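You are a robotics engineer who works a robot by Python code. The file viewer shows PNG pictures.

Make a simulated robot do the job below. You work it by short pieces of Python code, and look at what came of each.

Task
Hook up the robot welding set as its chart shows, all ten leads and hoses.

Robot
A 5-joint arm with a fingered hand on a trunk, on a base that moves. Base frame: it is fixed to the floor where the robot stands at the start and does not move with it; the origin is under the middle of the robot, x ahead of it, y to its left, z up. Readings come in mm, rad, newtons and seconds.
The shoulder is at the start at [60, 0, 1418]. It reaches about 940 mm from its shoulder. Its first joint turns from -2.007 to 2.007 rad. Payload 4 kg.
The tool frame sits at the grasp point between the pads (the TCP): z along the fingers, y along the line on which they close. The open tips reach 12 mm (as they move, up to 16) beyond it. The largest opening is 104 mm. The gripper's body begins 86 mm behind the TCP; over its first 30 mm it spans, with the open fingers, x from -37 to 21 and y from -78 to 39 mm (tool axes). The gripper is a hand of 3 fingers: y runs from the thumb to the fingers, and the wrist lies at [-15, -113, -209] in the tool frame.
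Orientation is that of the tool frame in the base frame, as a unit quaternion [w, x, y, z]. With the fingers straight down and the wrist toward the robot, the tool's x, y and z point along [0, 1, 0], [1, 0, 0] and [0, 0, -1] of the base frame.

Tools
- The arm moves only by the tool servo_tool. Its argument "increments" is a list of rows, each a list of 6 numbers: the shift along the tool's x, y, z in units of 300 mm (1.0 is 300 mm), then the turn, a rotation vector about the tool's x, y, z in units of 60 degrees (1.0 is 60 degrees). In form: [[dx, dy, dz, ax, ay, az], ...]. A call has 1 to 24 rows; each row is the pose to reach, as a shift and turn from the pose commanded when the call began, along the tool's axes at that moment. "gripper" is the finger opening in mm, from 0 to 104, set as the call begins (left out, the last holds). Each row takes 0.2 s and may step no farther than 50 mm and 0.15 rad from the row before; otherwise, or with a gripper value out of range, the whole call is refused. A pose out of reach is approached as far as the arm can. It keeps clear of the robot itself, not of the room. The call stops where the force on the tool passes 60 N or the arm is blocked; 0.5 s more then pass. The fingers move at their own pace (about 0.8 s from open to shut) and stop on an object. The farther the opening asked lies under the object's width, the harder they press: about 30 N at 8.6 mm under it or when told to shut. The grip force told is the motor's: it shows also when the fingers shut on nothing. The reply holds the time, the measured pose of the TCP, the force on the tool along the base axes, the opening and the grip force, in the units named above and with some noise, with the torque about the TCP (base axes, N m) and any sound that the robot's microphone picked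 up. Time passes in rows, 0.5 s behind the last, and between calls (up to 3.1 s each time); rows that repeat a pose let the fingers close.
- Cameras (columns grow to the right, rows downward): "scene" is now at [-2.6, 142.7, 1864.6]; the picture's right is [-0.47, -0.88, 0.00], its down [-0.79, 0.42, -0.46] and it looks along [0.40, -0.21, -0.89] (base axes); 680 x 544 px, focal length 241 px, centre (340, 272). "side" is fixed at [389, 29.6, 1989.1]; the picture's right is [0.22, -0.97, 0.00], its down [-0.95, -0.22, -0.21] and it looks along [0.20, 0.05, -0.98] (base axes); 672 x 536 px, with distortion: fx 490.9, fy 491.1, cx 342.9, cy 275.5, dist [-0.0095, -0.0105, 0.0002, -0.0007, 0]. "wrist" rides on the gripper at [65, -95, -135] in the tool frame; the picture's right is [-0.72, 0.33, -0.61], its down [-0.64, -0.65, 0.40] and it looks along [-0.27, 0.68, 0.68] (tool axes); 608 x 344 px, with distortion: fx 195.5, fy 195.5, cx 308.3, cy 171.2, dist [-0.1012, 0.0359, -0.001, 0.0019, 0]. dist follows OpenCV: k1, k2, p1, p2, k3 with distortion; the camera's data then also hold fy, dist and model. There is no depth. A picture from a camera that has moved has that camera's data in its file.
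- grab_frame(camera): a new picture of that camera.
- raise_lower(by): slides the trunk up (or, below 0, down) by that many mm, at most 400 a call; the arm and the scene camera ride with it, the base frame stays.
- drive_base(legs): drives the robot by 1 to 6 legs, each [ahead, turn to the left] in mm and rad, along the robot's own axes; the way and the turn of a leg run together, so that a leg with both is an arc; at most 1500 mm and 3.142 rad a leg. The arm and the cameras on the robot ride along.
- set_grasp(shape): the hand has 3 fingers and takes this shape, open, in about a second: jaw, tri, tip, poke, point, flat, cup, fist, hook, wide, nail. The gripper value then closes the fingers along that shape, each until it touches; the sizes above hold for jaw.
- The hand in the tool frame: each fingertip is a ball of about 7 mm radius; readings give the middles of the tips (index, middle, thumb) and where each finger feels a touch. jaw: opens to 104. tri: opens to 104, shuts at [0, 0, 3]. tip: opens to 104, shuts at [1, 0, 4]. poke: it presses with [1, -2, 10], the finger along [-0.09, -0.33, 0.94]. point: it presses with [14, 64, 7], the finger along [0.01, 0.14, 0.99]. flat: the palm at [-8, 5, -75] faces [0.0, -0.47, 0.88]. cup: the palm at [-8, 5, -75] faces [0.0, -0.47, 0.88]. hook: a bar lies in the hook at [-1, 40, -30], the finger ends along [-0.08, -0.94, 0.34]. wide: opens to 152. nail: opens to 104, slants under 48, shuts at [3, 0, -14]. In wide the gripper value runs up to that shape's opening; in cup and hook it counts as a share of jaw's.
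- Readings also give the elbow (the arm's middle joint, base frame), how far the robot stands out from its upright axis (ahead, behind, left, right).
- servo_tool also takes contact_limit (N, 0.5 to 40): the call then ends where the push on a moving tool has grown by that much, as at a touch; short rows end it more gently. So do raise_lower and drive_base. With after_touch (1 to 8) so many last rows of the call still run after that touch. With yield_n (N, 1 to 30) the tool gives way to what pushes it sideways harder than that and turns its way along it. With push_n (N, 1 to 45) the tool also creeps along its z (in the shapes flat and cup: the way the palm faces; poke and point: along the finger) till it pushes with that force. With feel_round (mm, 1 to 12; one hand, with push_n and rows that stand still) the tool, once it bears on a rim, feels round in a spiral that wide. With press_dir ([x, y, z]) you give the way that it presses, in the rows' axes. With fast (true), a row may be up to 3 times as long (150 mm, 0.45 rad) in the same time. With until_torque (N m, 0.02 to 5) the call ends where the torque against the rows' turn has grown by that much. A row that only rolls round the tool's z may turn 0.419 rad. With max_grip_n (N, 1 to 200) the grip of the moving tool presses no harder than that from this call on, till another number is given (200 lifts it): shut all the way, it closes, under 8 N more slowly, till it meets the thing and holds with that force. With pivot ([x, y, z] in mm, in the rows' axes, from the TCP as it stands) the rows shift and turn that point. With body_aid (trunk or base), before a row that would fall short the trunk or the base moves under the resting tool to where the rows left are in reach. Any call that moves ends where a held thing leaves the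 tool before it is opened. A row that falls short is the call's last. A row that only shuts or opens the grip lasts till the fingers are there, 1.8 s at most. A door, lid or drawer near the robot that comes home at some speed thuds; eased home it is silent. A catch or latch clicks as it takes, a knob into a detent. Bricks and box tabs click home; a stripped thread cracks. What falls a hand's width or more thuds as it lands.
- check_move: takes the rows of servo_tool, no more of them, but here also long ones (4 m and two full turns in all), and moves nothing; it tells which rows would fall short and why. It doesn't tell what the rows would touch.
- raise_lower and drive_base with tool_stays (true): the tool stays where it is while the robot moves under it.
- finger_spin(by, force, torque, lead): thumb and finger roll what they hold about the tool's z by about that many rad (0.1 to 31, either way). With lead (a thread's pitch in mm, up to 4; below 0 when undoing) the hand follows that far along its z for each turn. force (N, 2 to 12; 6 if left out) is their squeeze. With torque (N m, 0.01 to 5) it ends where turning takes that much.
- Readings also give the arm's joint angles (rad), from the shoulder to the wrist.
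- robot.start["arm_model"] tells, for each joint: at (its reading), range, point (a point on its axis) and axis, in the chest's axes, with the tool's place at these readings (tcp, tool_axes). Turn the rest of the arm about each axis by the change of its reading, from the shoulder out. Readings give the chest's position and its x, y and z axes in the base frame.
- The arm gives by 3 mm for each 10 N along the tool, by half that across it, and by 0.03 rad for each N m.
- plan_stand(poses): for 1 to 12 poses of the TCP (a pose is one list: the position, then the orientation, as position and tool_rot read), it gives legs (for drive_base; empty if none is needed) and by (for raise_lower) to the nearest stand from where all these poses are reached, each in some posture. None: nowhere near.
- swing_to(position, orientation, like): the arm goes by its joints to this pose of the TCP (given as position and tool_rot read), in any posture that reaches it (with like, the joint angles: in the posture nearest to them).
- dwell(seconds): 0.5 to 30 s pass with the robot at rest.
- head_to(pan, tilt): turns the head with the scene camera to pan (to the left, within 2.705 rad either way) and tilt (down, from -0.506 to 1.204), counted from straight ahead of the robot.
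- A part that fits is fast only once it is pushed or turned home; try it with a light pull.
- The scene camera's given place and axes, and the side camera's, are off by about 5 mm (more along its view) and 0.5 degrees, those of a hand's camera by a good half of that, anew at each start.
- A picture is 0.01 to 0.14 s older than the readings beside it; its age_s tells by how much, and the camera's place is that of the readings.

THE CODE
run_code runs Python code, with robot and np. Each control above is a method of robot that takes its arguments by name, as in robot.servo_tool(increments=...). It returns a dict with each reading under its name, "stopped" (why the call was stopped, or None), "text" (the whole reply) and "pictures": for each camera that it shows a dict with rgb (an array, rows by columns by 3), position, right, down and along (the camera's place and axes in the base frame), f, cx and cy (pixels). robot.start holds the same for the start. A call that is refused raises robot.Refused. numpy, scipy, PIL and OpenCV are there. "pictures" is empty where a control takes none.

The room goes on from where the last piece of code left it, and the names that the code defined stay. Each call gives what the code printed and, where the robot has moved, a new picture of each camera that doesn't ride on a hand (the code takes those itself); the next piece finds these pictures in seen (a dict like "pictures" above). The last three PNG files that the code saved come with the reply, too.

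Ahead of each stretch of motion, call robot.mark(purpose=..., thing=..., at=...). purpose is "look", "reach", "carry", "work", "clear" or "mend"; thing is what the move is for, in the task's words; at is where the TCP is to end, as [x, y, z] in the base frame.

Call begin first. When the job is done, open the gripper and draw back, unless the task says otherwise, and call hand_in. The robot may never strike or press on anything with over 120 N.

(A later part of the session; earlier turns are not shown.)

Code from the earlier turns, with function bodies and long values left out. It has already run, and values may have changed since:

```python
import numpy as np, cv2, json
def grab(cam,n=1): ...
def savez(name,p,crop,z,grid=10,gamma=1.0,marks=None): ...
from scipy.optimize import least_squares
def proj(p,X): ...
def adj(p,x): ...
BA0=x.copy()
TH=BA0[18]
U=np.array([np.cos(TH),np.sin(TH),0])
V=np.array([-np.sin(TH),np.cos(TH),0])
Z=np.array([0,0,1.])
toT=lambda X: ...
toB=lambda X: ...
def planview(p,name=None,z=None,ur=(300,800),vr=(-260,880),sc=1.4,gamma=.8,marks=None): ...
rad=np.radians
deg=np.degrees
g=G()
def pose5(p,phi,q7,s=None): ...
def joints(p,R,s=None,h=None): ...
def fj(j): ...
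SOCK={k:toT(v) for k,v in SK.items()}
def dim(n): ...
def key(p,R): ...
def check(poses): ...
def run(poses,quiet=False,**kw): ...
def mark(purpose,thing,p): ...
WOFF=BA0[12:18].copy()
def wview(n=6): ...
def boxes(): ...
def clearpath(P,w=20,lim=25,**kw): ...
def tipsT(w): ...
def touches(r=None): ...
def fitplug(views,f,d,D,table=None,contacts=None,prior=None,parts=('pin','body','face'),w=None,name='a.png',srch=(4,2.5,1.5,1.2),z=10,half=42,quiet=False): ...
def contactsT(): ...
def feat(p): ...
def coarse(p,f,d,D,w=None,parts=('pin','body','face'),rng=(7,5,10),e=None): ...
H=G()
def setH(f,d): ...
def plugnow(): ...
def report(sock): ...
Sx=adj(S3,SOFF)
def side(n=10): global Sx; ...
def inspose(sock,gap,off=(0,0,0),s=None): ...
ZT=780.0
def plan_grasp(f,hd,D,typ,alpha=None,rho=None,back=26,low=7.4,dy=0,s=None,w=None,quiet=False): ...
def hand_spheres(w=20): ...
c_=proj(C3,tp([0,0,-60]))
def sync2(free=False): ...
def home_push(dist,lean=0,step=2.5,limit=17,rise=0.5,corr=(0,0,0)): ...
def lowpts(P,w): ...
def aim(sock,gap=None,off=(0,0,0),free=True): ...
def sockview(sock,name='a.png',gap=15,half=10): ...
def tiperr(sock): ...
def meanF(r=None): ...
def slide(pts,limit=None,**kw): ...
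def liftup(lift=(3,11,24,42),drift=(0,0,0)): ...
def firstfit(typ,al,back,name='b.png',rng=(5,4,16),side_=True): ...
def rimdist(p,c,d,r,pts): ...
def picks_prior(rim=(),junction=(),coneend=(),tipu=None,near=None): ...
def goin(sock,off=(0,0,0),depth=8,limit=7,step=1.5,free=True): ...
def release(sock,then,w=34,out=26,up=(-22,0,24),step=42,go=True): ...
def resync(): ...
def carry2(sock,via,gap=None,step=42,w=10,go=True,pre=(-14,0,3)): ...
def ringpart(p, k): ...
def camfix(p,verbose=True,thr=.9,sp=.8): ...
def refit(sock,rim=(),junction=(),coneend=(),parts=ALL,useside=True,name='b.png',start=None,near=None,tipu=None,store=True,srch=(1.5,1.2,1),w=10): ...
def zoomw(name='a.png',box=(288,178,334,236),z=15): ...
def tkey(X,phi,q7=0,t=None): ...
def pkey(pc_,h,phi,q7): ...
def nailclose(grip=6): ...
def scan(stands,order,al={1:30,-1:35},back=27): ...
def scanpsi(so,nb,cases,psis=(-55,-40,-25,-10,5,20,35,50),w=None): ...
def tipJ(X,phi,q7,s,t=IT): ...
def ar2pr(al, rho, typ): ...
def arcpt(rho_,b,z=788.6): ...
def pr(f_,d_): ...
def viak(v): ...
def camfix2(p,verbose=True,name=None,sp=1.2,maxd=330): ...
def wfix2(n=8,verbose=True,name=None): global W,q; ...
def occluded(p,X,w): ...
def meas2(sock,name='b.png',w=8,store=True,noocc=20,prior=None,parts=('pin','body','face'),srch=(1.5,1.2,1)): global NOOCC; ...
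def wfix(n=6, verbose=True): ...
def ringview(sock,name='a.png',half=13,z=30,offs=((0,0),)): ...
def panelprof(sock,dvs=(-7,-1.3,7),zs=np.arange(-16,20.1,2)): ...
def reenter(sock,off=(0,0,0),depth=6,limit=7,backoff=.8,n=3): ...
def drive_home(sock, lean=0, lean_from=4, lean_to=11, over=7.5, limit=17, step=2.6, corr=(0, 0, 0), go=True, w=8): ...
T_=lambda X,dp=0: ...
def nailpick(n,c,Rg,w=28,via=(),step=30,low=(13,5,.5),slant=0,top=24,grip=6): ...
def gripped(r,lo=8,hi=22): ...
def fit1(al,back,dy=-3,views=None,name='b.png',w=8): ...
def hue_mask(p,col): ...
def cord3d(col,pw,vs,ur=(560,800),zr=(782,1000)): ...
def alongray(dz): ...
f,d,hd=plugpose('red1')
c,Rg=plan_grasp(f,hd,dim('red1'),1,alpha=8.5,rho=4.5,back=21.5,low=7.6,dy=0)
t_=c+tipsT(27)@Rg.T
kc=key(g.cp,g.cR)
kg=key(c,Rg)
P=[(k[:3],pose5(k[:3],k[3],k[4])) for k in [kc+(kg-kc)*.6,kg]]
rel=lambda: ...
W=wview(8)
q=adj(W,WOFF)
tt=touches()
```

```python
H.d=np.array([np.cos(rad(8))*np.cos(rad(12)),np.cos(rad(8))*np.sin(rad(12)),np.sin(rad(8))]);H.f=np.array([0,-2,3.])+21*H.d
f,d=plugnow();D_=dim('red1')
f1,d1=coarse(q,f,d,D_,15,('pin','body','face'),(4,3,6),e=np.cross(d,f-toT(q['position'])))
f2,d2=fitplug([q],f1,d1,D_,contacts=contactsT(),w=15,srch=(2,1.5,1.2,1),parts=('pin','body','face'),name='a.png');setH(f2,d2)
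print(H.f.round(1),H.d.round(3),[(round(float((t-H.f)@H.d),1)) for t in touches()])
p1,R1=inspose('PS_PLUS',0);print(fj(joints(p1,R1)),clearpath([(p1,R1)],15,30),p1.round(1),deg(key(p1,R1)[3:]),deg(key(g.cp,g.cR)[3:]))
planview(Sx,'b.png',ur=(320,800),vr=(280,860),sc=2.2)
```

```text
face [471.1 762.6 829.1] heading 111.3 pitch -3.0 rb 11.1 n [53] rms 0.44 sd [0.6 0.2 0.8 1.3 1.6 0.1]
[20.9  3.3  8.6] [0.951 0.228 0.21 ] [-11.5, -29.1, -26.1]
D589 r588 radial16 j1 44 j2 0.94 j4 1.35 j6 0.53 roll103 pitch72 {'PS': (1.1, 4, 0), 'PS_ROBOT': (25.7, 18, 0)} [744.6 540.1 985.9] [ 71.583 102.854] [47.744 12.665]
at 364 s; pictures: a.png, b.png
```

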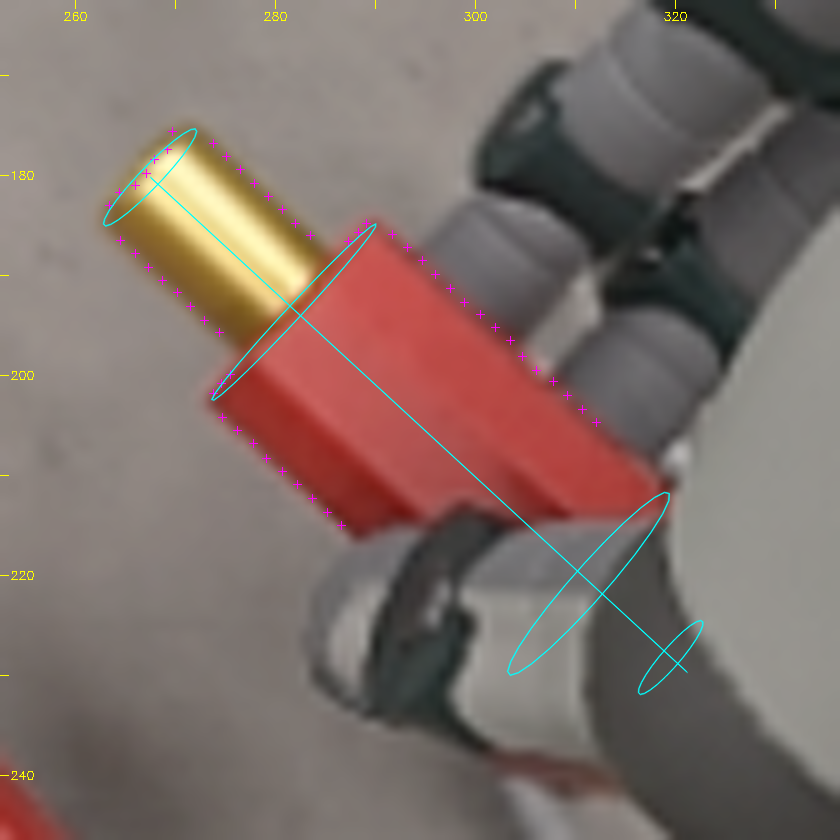

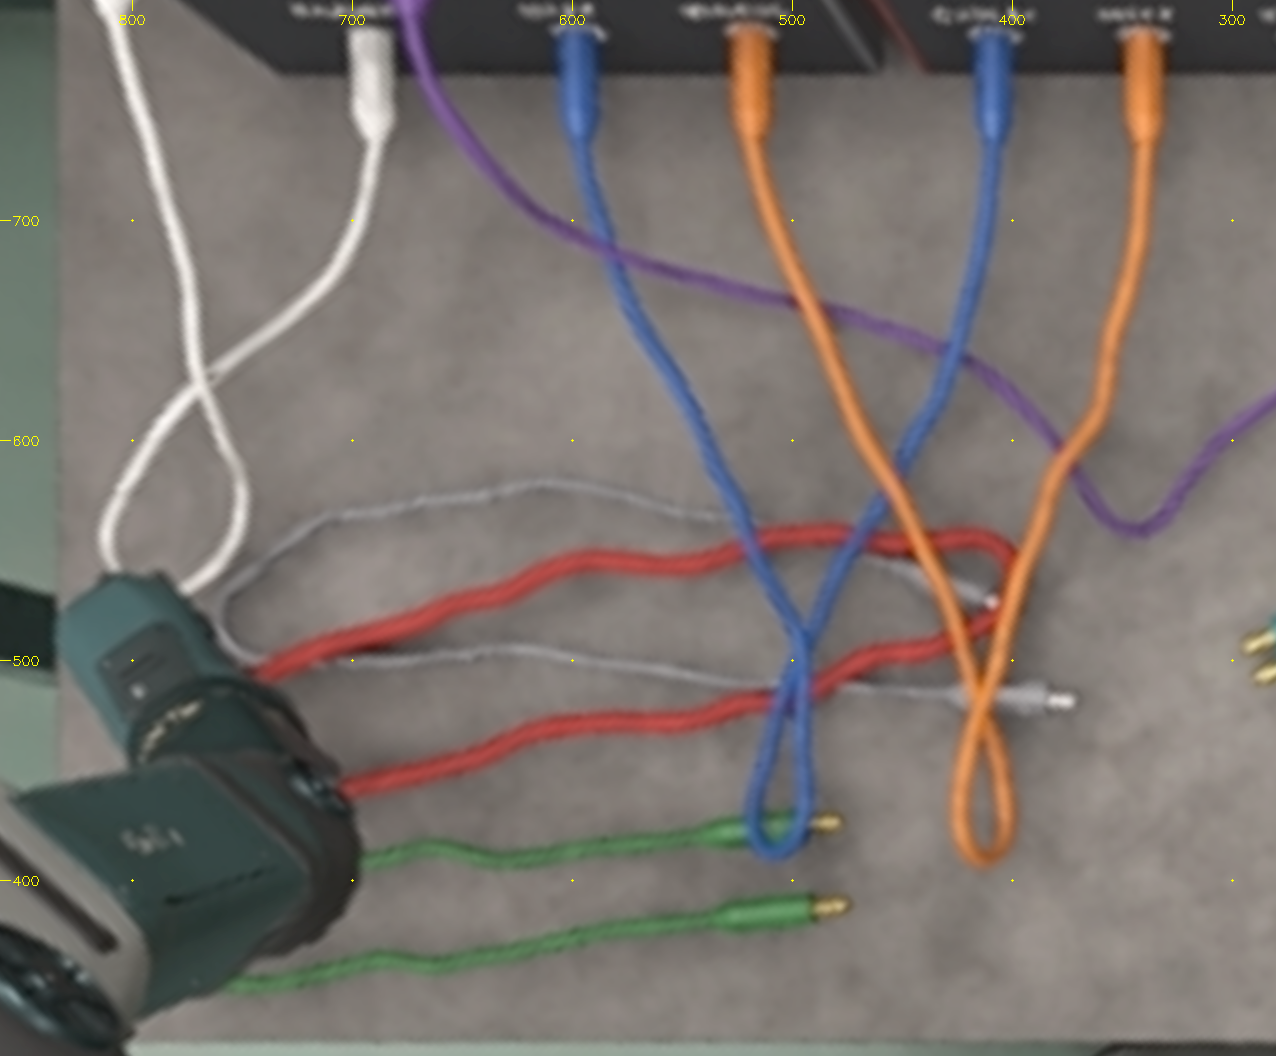

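```python
H.tilt=0
ok=carry2('PS_PLUS',via=[(505,705,890,.17),(595,605,975,.6)],gap=26,step=38,w=15,pre=(-18,2,5))
wfix();side();print(g.r['fingertips'])
savez('a.png',q,(150,90,450,320),4,grid=10)
```

```text
20 final D589 r588 radial16 j1 44 j2 0.94 j4 1.35 j6 0.53 roll103 pitch72 {'PS': (1.1, 4, 0)} way {} D 447..563 every row is in reach

t 368.8 p [718.6 540.5 988.8] F [-0.7  0.1 -1. ] open 12.1 grip 30.3 stop None ['stops so far: 1'] touch [[5.7, 7.4, 3.5], [-8.7, 8.4, 4.1], [-0.9, -13.0, 2.5]]
   off [0.  0.4 2.9] [-0.07  0.47 -0.02]
camfix2 pts 319 [0.19 1.68 1.57] sd [0.27 0.22 0.23] rms px 0.31 bias -0.11
[[5.3, 12.4, 2.5], [-9.0, 11.4, 4.0], [-1.9, -17.6, 2.9]]
at 369 s; pictures: scene, side, a.png
```

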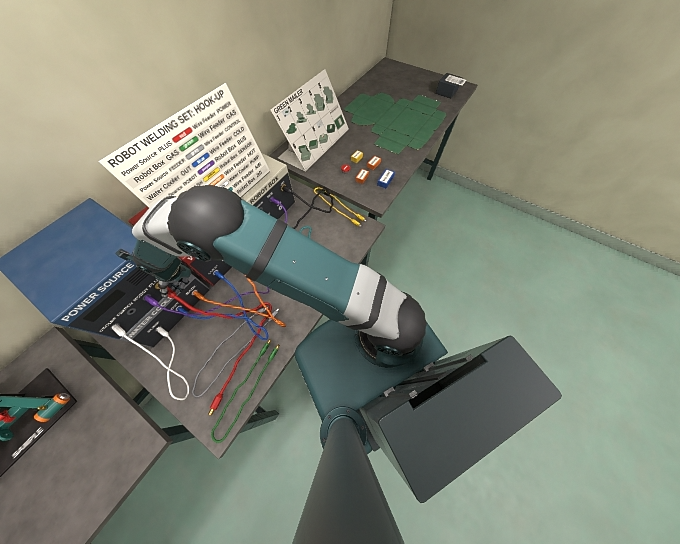

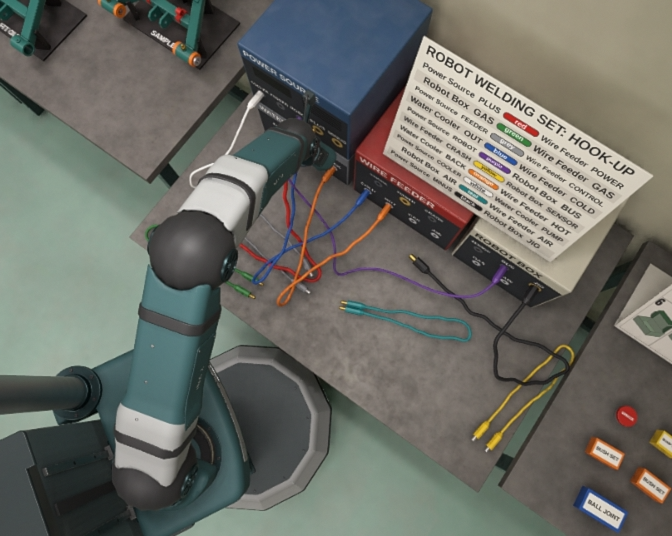

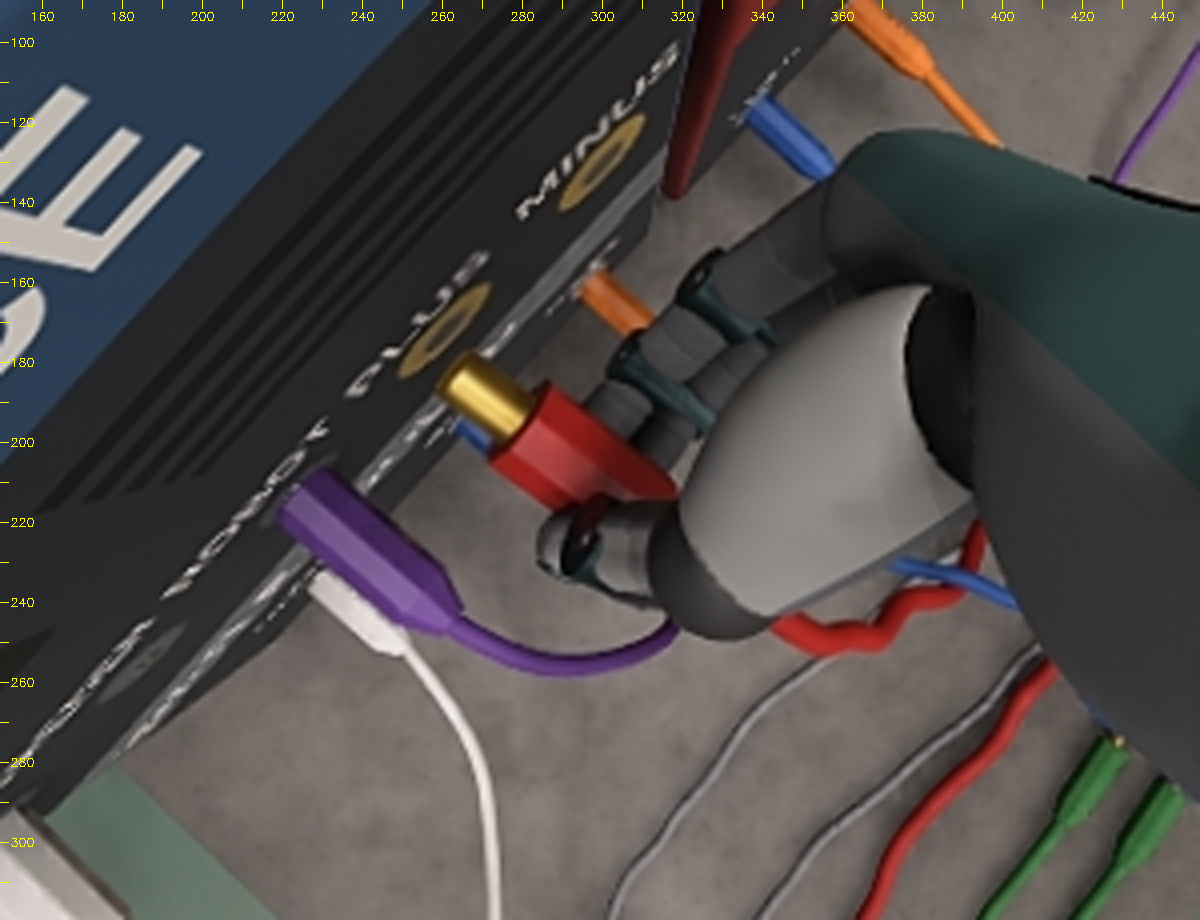

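```python
H.d=np.array([.97,.08,.2]);H.d/=np.linalg.norm(H.d);H.f=np.array([21.5,-.5,8.])
f,d=plugnow()
f1,d1=coarse(q,f,d,D_,14,('pin','body','face'),(4,3,6),e=np.cross(d,f-toT(q['position'])))
f2,d2=fitplug([q],f1,d1,D_,contacts=contactsT(),w=14,srch=(2,1.5,1.2,1),parts=('pin','body','face'),name='a.png');setH(f2,d2)
print(H.f.round(1),H.d.round(3),[(round(float((t-H.f)@H.d),1)) for t in touches()]);report('PS_PLUS')
sockview('PS_PLUS','b.png',gap=26,half=16)
```

```text
face [740.  547.2 988.6] heading 4.1 pitch 6.3 rb 11.2 n [49] rms 0.78 sd [0.3 0.2 1.4 0.5 3.1 0.1]
[22.   0.   7.5] [0.98  0.1   0.172] [-15.9, -29.8, -24.6]
tip-socket [-9.3  4.4  6.5] face gap 27.1 yaw 4.0 pitch 6.3
at 369 s; pictures: a.png, b.png
```

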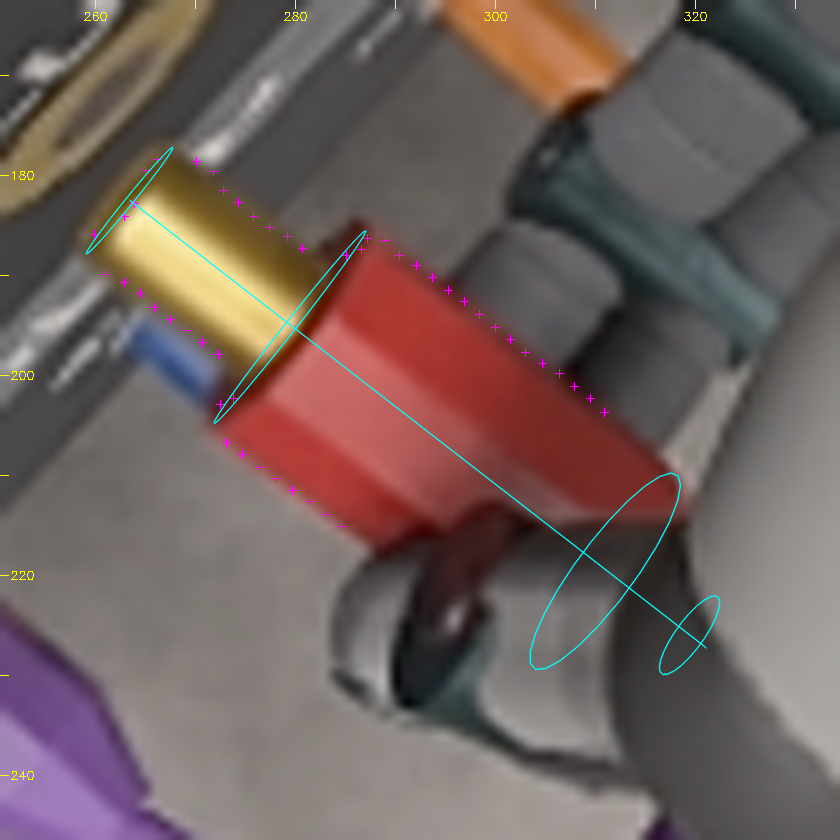

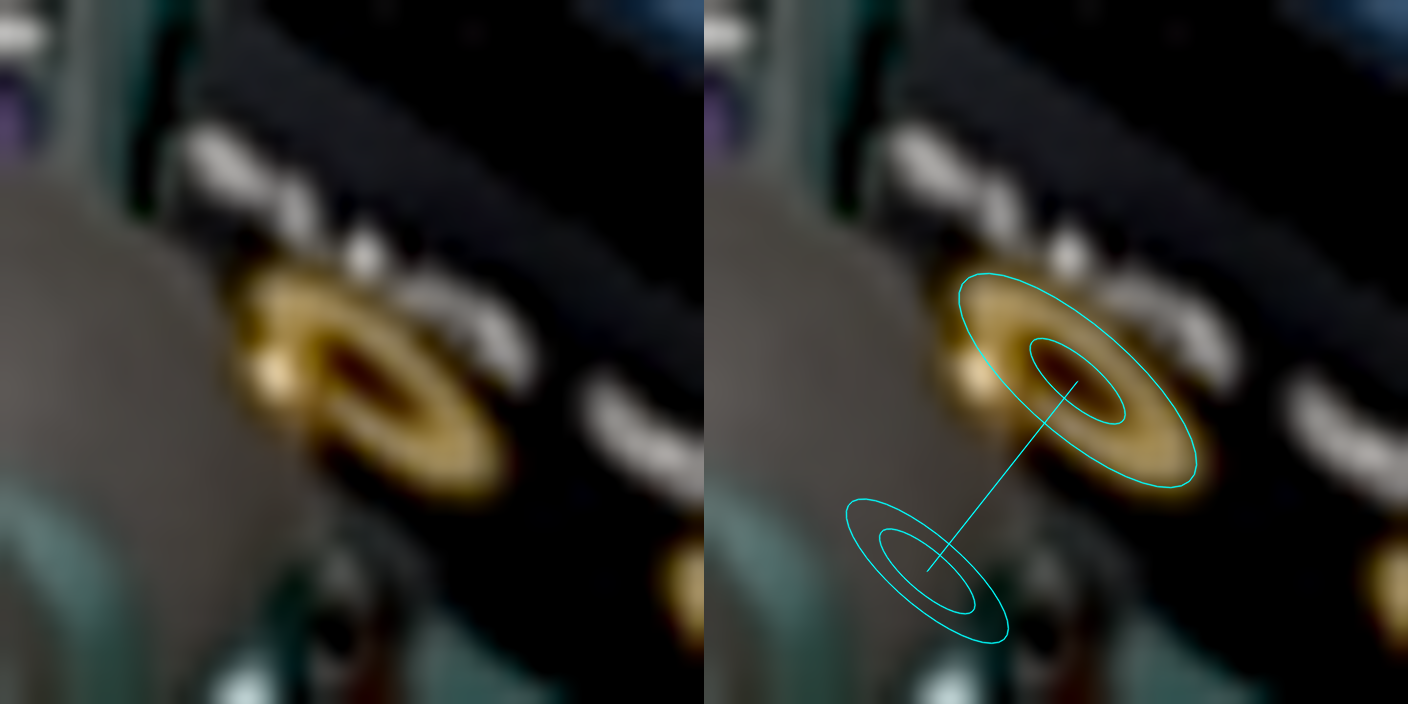

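```python
wfix2(24);side(32)
savez('a.png',q,(250,168,325,228),14,grid=5,gamma=.7)
for al in (2,6,10,14):
    pr=lambda ff,dd,al=al:[((g.R.T@dd)[2]-np.sin(rad(al)))/.005]
    NOOCC=20;f2,d2=fitplug([q,Sx],*plugnow(),D_,contacts=contactsT(),w=14,srch=(1.5,1.2,1),parts=('pin','body','face'),name=None,prior=pr);NOOCC=0
    print(al,(g.R.T@(f2-g.p)).round(1),(f2+18*d2-SOCK['PS_PLUS']).round(1))
```

```text
camfix2 pts 336 [0.46 1.2  0.71] sd [0.24 0.19 0.21] rms px 0.31 bias -0.09
face [740.7 545.8 992.9] heading 1.5 pitch 14.5 rb 11.0 n [52, 16] rms 0.80 sd [0.2 0.1 0.8 0.3 0.4 0.1]
2 [23.9 -1.2  4. ] [-9.   2.2 13.3]
face [740.4 545.9 991.5] heading 2.1 pitch 9.8 rb 11.0 n [50, 13] rms 0.84 sd [0.2 0.1 0.8 0.3 0.4 0.1]
6 [23.2 -0.5  5.1] [-9.   2.5 10.5]
face [739.9 546.2 988.3] heading 2.3 pitch 4.6 rb 11.2 n [49, 7] rms 0.83 sd [0.2 0.1 0.9 0.3 0.5 0.1]
10 [21.8  1.1  7.4] [-9.3  2.9  5.7]
face [739.8 546.6 985.7] heading 2.7 pitch -0.5 rb 11.3 n [47, 13] rms 0.85 sd [0.2 0.2 1.  0.4 0.5 0.1]
14 [20.9  2.5  9.5] [-9.3  3.3  1.4]
at 369 s; pictures: a.png
```

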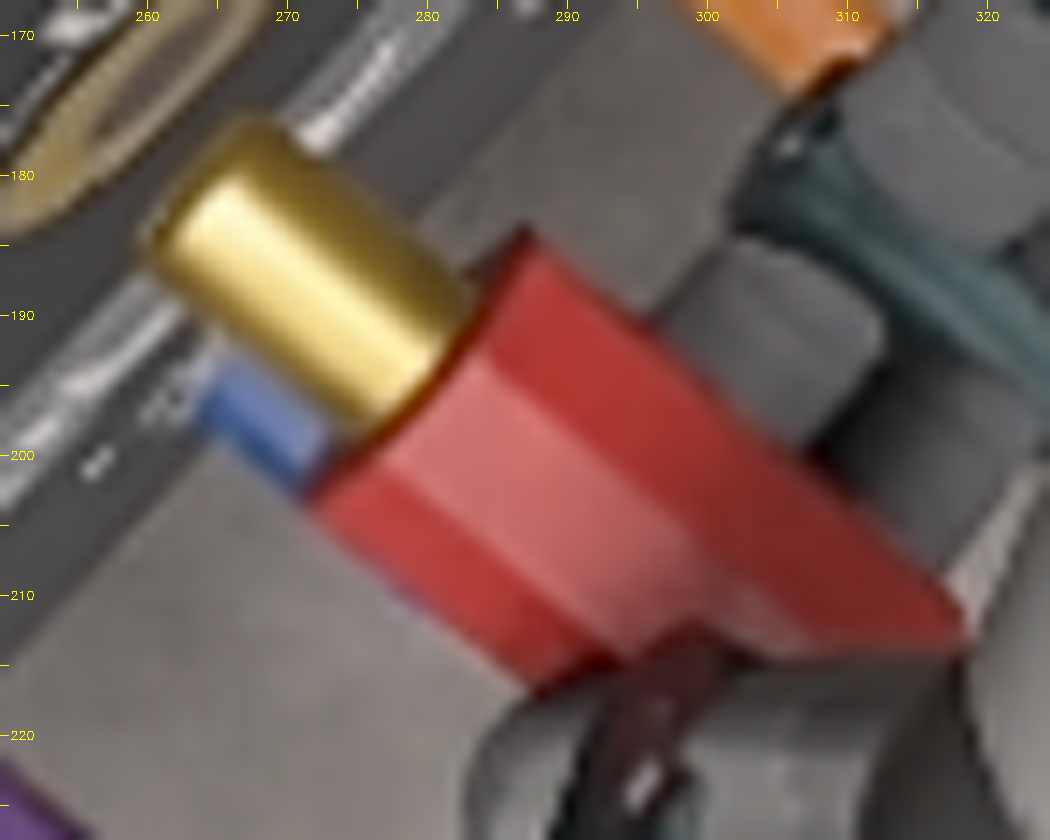

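```python
def octv(f,d,roll,k,s=0,rb=11.04):
    e1=np.cross(d,Z);e1/=np.linalg.norm(e1);e2=np.cross(e1,d);a=roll+k*np.pi/4
    return f-s*d+rb*(np.cos(a)*e1+np.sin(a)*e2)
def octfit(picks,rb,f0,d0,rolls=np.arange(0,360,15),tail=()):
    best=None;e1=np.cross(d0,Z);e1/=np.linalg.norm(e1);e2=np.cross(e1,d0)
    def un(x):
        dd=d0+x[3]*e1+x[4]*e2;return f0+x[:3],dd/np.linalg.norm(dd)
    def rs(x):
        ff,dd=un(x);r=[]
        for k,s,uv in picks:
            if s is None:
                a,b=proj(q,toB(np.array([octv(ff,dd,x[5],k,0,rb),octv(ff,dd,x[5],k,30,rb)])));t=(b-a)/np.linalg.norm(b-a);e=np.array(uv)-a;r.append((t[0]*e[1]-t[1]*e[0])/.3)
            else:r+=list((proj(q,toB(octv(ff,dd,x[5],k,s,rb))).ravel()-uv)/.3)
        r+=[(np.linalg.norm(np.cross(c_-ff,dd))-rb*.93)/1. for c_ in contactsT()]
        return np.array(r)
    for r0 in rolls:
        o=least_squares(rs,np.r_[np.zeros(5),rad(r0)],x_scale=[1,1,1,.03,.03,.1])
        if best is None or o.cost<best.cost:best=o
    ff,dd=un(best.x);sd=np.sqrt(np.diag(np.linalg.inv(best.jac.T@best.jac)))*[1,1,1,57,57,57]
    print('cost %.1f roll %.0f'%(best.cost,deg(best.x[5])),'sd',sd.round(1),'res',best.fun.round(1));return ff,dd,best.x[5]
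for kA in (-1,-2):
    picks=[(kA,0,(287.1,183.8)),(0,0,(283.2,192.4)),(1,0,(277.0,199.6)),(2,0,(271.1,203.0)),(0,None,(298.8,205.7)),(1,None,(293.8,214.3)),(2,None,(287.3,216.5)),(kA,None,(305.5,199.6)),(kA,None,(317.5,210.0))]
    f3,d3,ro=octfit(picks,11.04,*plugnow(),rolls=(60,90,120,150))
    print(kA,(g.R.T@(f3-g.p)).round(1),(g.R.T@d3).round(3),'tip',(f3+18*d3-SOCK['PS_PLUS']).round(1),'tip px',proj(q,toB(f3+18*d3)).round(1))
```

```text
cost 15.2 roll 69 sd [0.2 0.2 1.2 0.4 2.1 1.3] res [ 0.7  2.6  0.9 -1.  -2.2  1.2 -1.3 -0.4  2.3  1.2  1.8 -1.3 -0.8  0.3  0.9  0.1]
-1 [26.4 -3.3 -0. ] [ 0.998 -0.024 -0.051] tip [-8.5  0.9 20.2] tip px [262.1 178.7]
cost 6.0 roll 70 sd [0.2 0.2 1.  0.4 1.3 0.8] res [-0.2 -1.   0.7 -0.4 -1.9  0.9  1.4  0.4  0.5 -0.3  0.8 -0.4 -0.7 -0.8  1.1  0.3]
-2 [24.2 -1.1  3.3] [0.998 0.053 0.026] tip [-8.8  1.2 13.8] tip px [263.7 179.5]
at 369 s; pictures: none, as the robot has not moved
```

```python
setH(f3,d3);print([(round(float((t-H.f)@H.d),1)) for t in touches()])
for tl in (0,2,4):
    H.tilt=tl;p1,R1=inspose('PS_PLUS',0);print(tl,fj(joints(p1,R1)),clearpath([(p1,R1)],14,30),p1.round(1),deg(key(p1,R1)[3:]))
    S_=hand_spheres(14);C_=p1+S_[:,:3]@R1.T;print(C_[-5:].round(0))
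H.tilt=0
print(boxes())
```

```text
[-18.1, -32.4, -25.7]
0 D646 r646 radial16 j1 44 j2 1.09 j4 0.99 j6 1.00 roll104 pitch87 {'PS': (3.6, 8, 0), 'PS_ROBOT': (24.8, 18, 0)} [742.9 540.5 984.7] [ 86.878 104.006]
[[ 805.  536. 1165.]
 [ 793.  533. 1171.]
 [ 777.  526. 1173.]
 [ 760.  519. 1175.]
 [ 743.  512. 1178.]]
2 D638 r638 radial16 j1 44 j2 1.07 j4 1.05 j6 0.93 roll104 pitch85 {'PS': (5.0, 8, 0), 'PS_ROBOT': (24.7, 18, 0)} [742.9 540.5 983.5] [ 84.802 103.995]
[[ 798.  534. 1166.]
 [ 787.  531. 1171.]
 [ 770.  524. 1173.]
 [ 753.  517. 1174.]
 [ 737.  510. 1176.]]
4 D630 r629 radial16 j1 44 j2 1.04 j4 1.11 j6 0.86 roll104 pitch83 {'PS': (5.1, 4, 0), 'PS_ROBOT': (24.6, 18, 0)} [742.9 540.5 982.2] [ 82.728 103.964]
[[ 792.  532. 1166.]
 [ 780.  529. 1171.]
 [ 764.  522. 1172.]
 [ 747.  515. 1173.]
 [ 730.  508. 1174.]]
{'PS': ([np.float64(767.1865452389875), 452, 780.0], [1100, 735, 1132]), 'WF': ([np.float64(767.1865452389875), 150, 780.0], [1100, 438, 1004]), 'RB': ([np.float64(767.1865452389875), -103, 780.0], [1100, 134, 1004]), 'table': ([326, -224, 755.0], [1100, 832, 780.0])}
at 369 s; pictures: none, as the robot has not moved
```

```python
H.tilt=2
aim('PS_PLUS',gap=21)
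wfix2(24);side(32);print(g.r['fingertips'],touches());report('PS_PLUS')
savez('a.png',q,(240,160,325,228),12,grid=5,gamma=.7)
sockview('PS_PLUS','b.png',gap=21,half=12)
```

```text
t 370.5 p [721.9 541.3 982.7] F [-0.8  0.4 -1.3] open 12.2 grip 30.3 stop None ['stops so far: 1'] touch [[6.5, 8.1, 2.7], [-9.1, 7.9, 4.5], [0.1, -13.4, 2.5]]
camfix2: no rings
[[6.8, 11.8, 3.0], [-9.0, 11.4, 4.0], [-0.2, -17.9, 3.5]] [array([6.5, 8.1, 2.7]), array([-9.1,  7.9,  4.5]), array([  0.1, -13.4,   2.5])]
tip-socket [-3.3 -0.1 -0.7] face gap 21.2 yaw 0.1 pitch 2.1
at 370 s; pictures: scene, side, a.png, b.png
```

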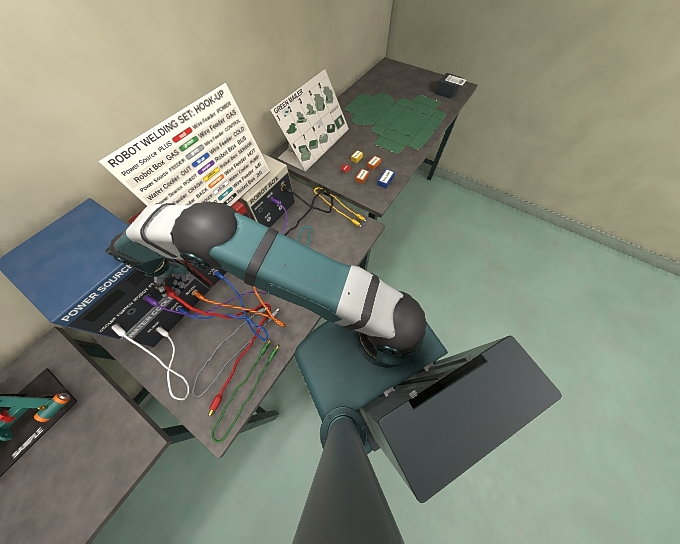

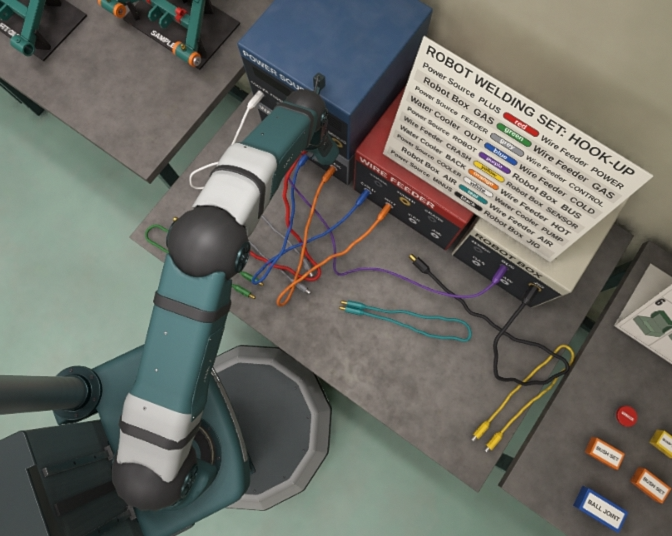

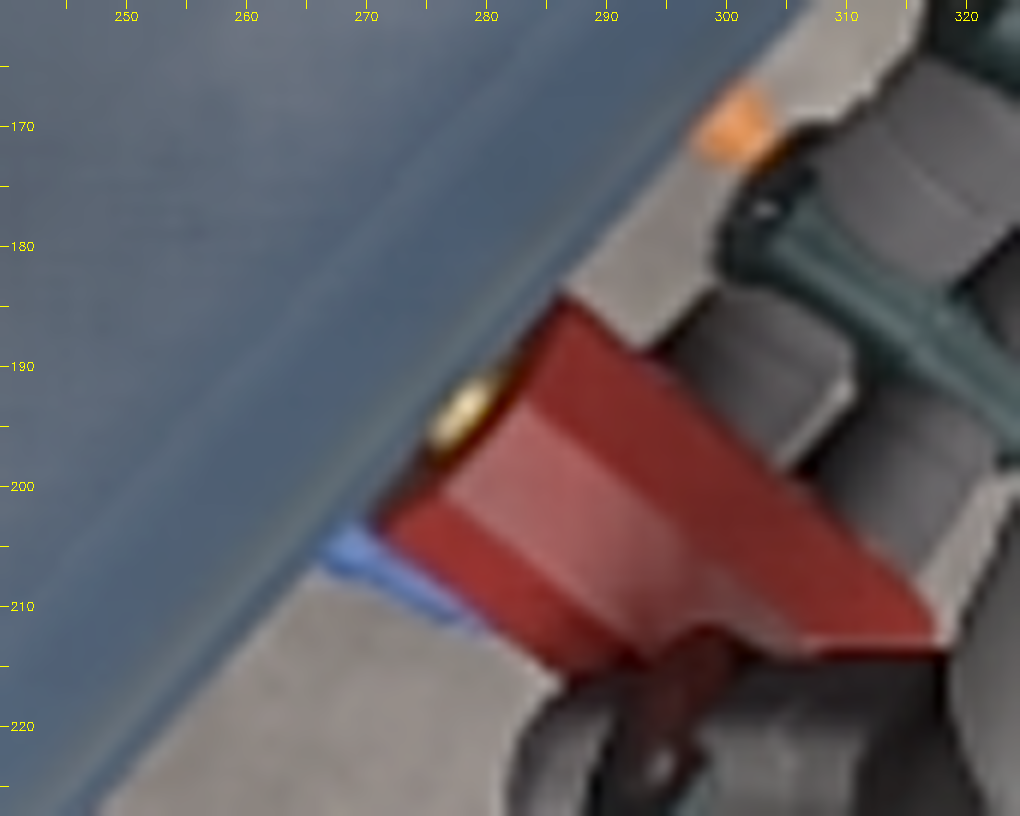

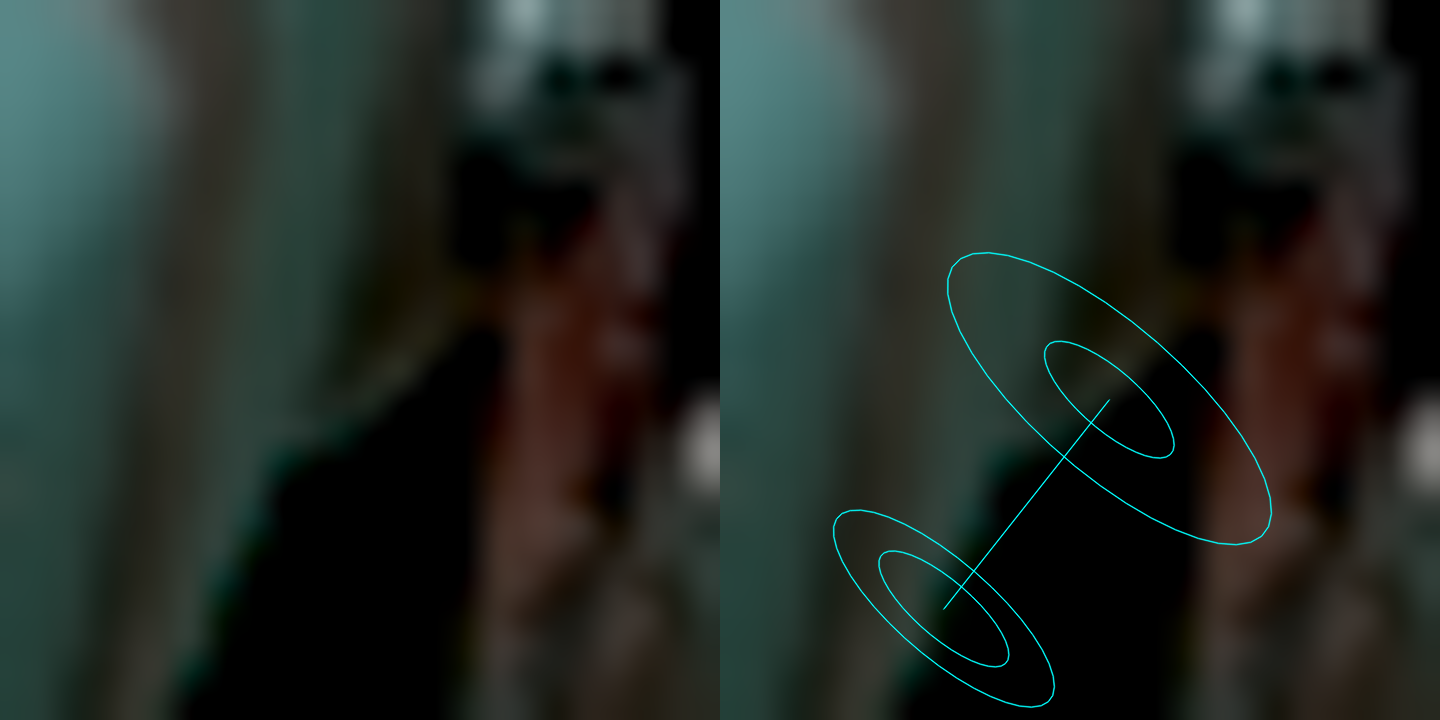

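```python
print(g.off.round(1),(g.p-g.cp).round(1))
r=goin('PS_PLUS',depth=8,limit=7,free=False)
print(r['wrist_torque'],r['fingertips'])
savez('a.png',q,(240,160,325,228),12,grid=5,gamma=.7)
```

```text
[0.1 0.8 1.1] [-0.2 -0.2 -1. ]
t 372.5 p [730.5 539.9 983.7] F [-6.8 -1.9 -3.6] open 12.1 grip 30.0 stop None ['stops so far: 1'] touch [[6.6, 8.2, 2.9], [-10.9, 7.4, 3.5], [0.8, -13.5, 2.7]]
   off [-2.3 -0.7  0.2] [-0.04  0.08  0.03]
camfix2: no rings
tip-socket [ 5.5 -1.6  0. ] face gap 12.5 yaw 0.0 pitch 1.9
defl [-2.5 -1.7 -0.1] []
[-0.01, -0.04, -0.01] [[6.8, 11.8, 3.0], [-11.8, 11.8, 4.0], [1.1, -17.9, 3.3]]
at 373 s; pictures: scene, side, a.png
```

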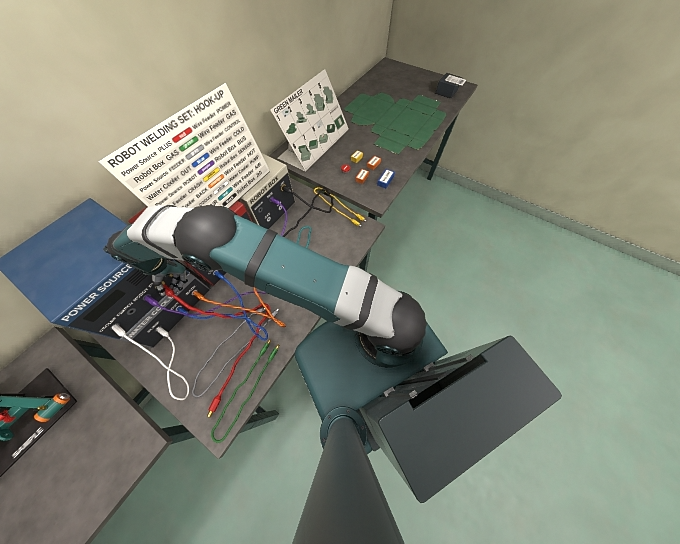

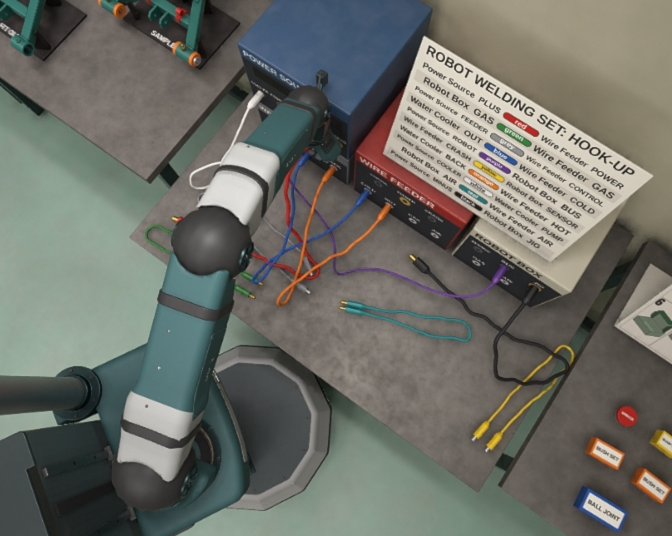

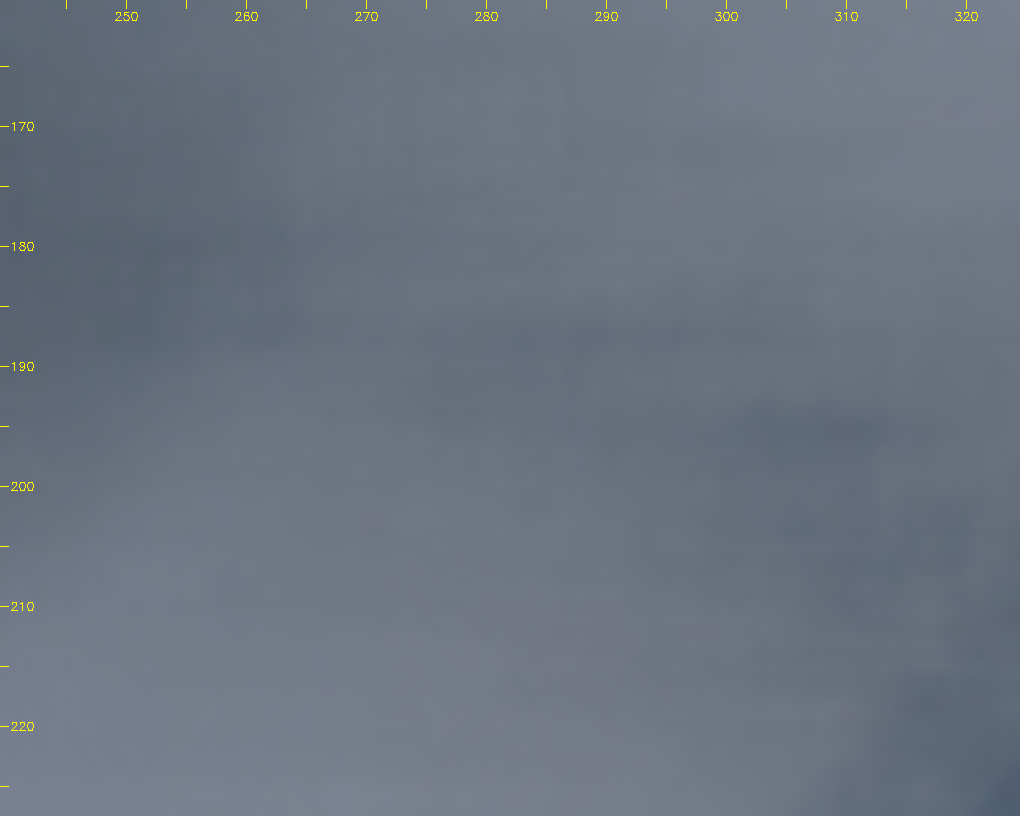

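```python
RT=lambda v:toT(np.array(v))-toT(np.zeros(3))
for l in g.log[-4:]:print(l['t'],RT(l['ft_force']).round(1),RT(l['wrist_torque']).round(3),l['fingertips'],l['gripper_width'])
print(g.r['text'])
sc=grab('scene',16);c_=proj(sc,toB(SOCK['PS_PLUS'])).ravel();print(c_)
savez('a.png',sc,(c_[0]-25,c_[1]-20,c_[0]+25,c_[1]+25),18,grid=5,gamma=.7,marks=[c_])
savez('b.png',q,(0,0,608,344),2,grid=20)
```

```text
Traceback (most recent call last):
  File "code211", line 2, in <module>
    for l in g.log[-4:]:print(l['t'],RT(l['ft_force']).round(1),RT(l['wrist_torque']).round(3),l['fingertips'],l['gripper_width'])
                                     ~~^^^^^^^^^^^^^^^
  File "code211", line 1, in <lambda>
    RT=lambda v:toT(np.array(v))-toT(np.zeros(3))
                ~~~^^^^^^^^^^^^^
  File "code6", line 4, in <lambda>
    toT=lambda X:np.array(X,float)@RT; toB=lambda X:np.array(X,float)@RT.T
                 ~~~~~~~~~~~~~~~~~^~~
ValueError: matmul: Input operand 1 does not have enough dimensions (has 0, gufunc core with signature (n?,k),(k,m?)->(n?,m?) requires 1)
at 373 s; pictures: none, as the robot has not moved
```

```python
th_=BA0[18];print(deg(th_),TH,U,V)
RT=np.array([[np.cos(th_),np.sin(th_),0],[-np.sin(th_),np.cos(th_),0],[0,0,1.]]).T
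print(toT(g.r['position']).round(1),g.p.round(1))
for l in g.log[-4:]:print(l['t'],toT(l['ft_force']).round(1),toT(l['wrist_torque']).round(3),l['fingertips'],l['gripper_width'])
print(g.r['text'])
sc_=grab('scene',16);c_=proj(sc_,toB(SOCK['PS_PLUS'])).ravel();print(c_)
savez('a.png',sc_,(c_[0]-25,c_[1]-20,c_[0]+25,c_[1]+25),18,grid=5,gamma=.7,marks=[c_])
savez('b.png',q,(0,0,608,344),2,grid=20)
```

```text
-22.244770926990743 -0.3882444940278996 [ 0.926 -0.379  0.   ] [0.379 0.926 0.   ]
[730.3 540.  982. ] [730.3 538.9 983.3]
364.2 [-0.6 -0.  -1.3] [ 0.032  0.002 -0.02 ] [[6.7, 13.7, 3.5], [-10.5, 10.4, 3.5], [-1.9, -17.6, 2.9]] 13.5
368.8 [-0.7  0.1 -1. ] [-0.029 -0.088  0.01 ] [[5.3, 12.4, 2.5], [-9.0, 11.4, 4.0], [-1.9, -17.6, 2.9]] 12.1
370.5 [-0.8  0.4 -1.3] [-0.012 -0.102  0.01 ] [[6.8, 11.8, 3.0], [-9.0, 11.4, 4.0], [-0.2, -17.9, 3.5]] 12.2
372.5 [-6.8 -1.9 -3.6] [ 0.006 -0.041 -0.01 ] [[6.8, 11.8, 3.0], [-11.8, 11.8, 4.0], [1.1, -17.9, 3.3]] 12.1
t: 372.5
position: [880.4, 223.3, 982.0]
tool_rot: [-0.315, 0.931, -0.155, 0.099]
ft_force: [-7.0, 0.8, -3.6]
wrist_torque: [-0.01, -0.04, -0.01]
gripper_width: 12.1
finger_force: 30.0
shape: jaw
fingertips: [[6.8, 11.8, 3.0], [-11.8, 11.8, 4.0], [1.1, -17.9, 3.3]]
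touch: [[6.6, 8.2, 2.9], [-10.9, 7.4, 3.5], [0.8, -13.5, 2.7]]
joint angles: [-0.775, 1.033, 0.0, 1.131, 0.0, 0.887, 1.819]
elbow: [519.4, 230.6, 1382.9]
joints allow a turn about the tool's z of: [0.0, 0.0]
trunk travel left (down, up): [-753.0, 237.0]
robot x, y, heading: [178.7, 312.8, -0.892]
stands out: [582.0, 286.0, 526.0, 326.0]
chest position: [172.9, 313.3, 1239.6]
chest axes: [[0.6312, -0.7756, 0.0003], [0.7756, 0.6312, 0.0001], [-0.0002, 0.0001, 1.0]]
head pan, tilt: [-0.489, 1.098]
stops so far: 1
[156.551 285.312]
at 373 s; pictures: a.png, b.png
```

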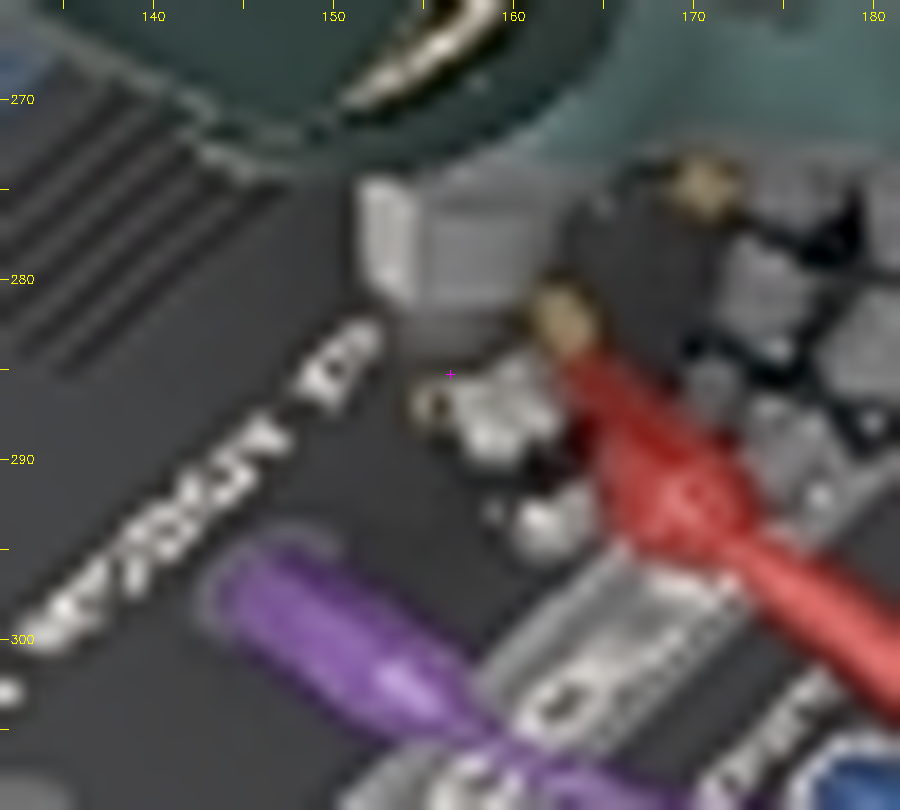

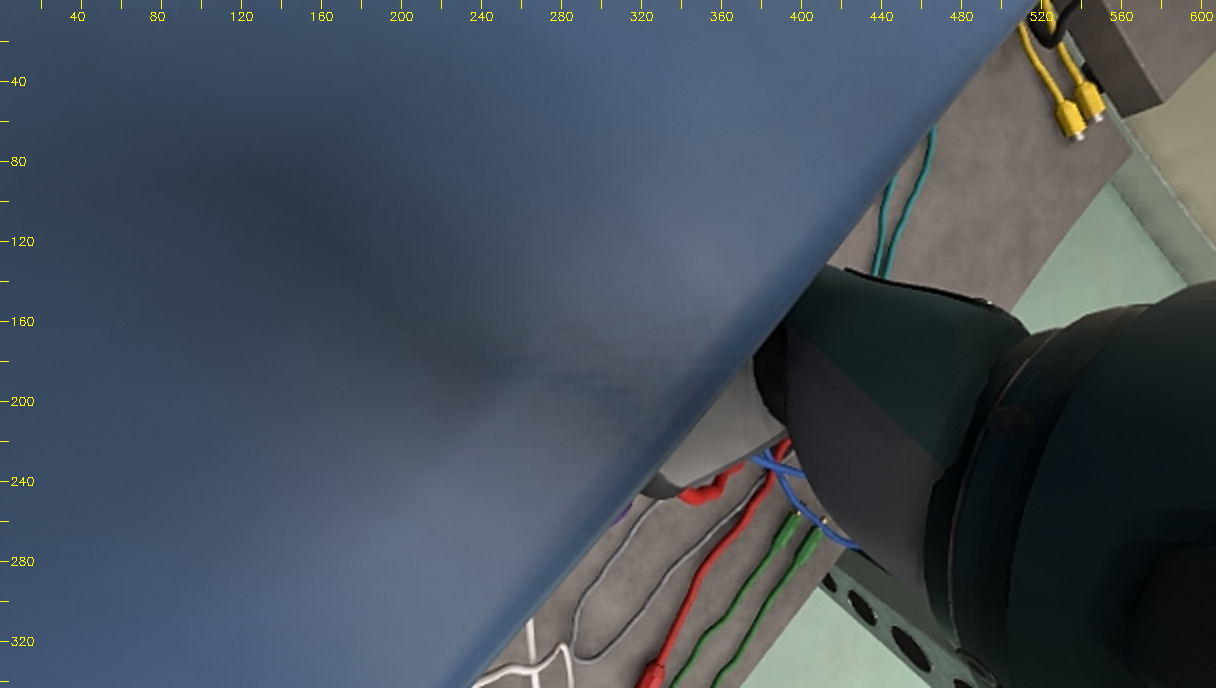

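```python
r=home_push(16,lean=1.5,step=2.3,limit=15,rise=-.4,corr=(0,-.7,-.3))
if r['stopped']:sync2()
report('PS_PLUS');print(toT(r['wrist_torque']).round(3),(g.p-g.cp).round(1))
```

```text
t 374.8 p [736.7 538.3 981.3] F [-8.9 -0.5  0. ] open 11.9 grip 29.8 stop stopped in row 7: the force on the tool changed by as much as was asked; the commanded pose now lies on the row's line, as far along as the tool got ['stops so far: 1'] touch [[11.7, 7.9, 2.8], [-9.8, 8.1, 4.2], [-2.1, -14.3, 2.7]]
[] [0.11, 0.15, -0.11] [[10.8, 11.3, 2.6], [-10.0, 12.6, 4.4], [-1.8, -18.4, 2.7]]
tip-socket [11.9 -2.2 -2.5] face gap 6.1 yaw -0.0 pitch 1.2
[ 0.045  0.18  -0.11 ] [-2.6 -1.7 -1.5]
at 375 s; pictures: scene, side
```

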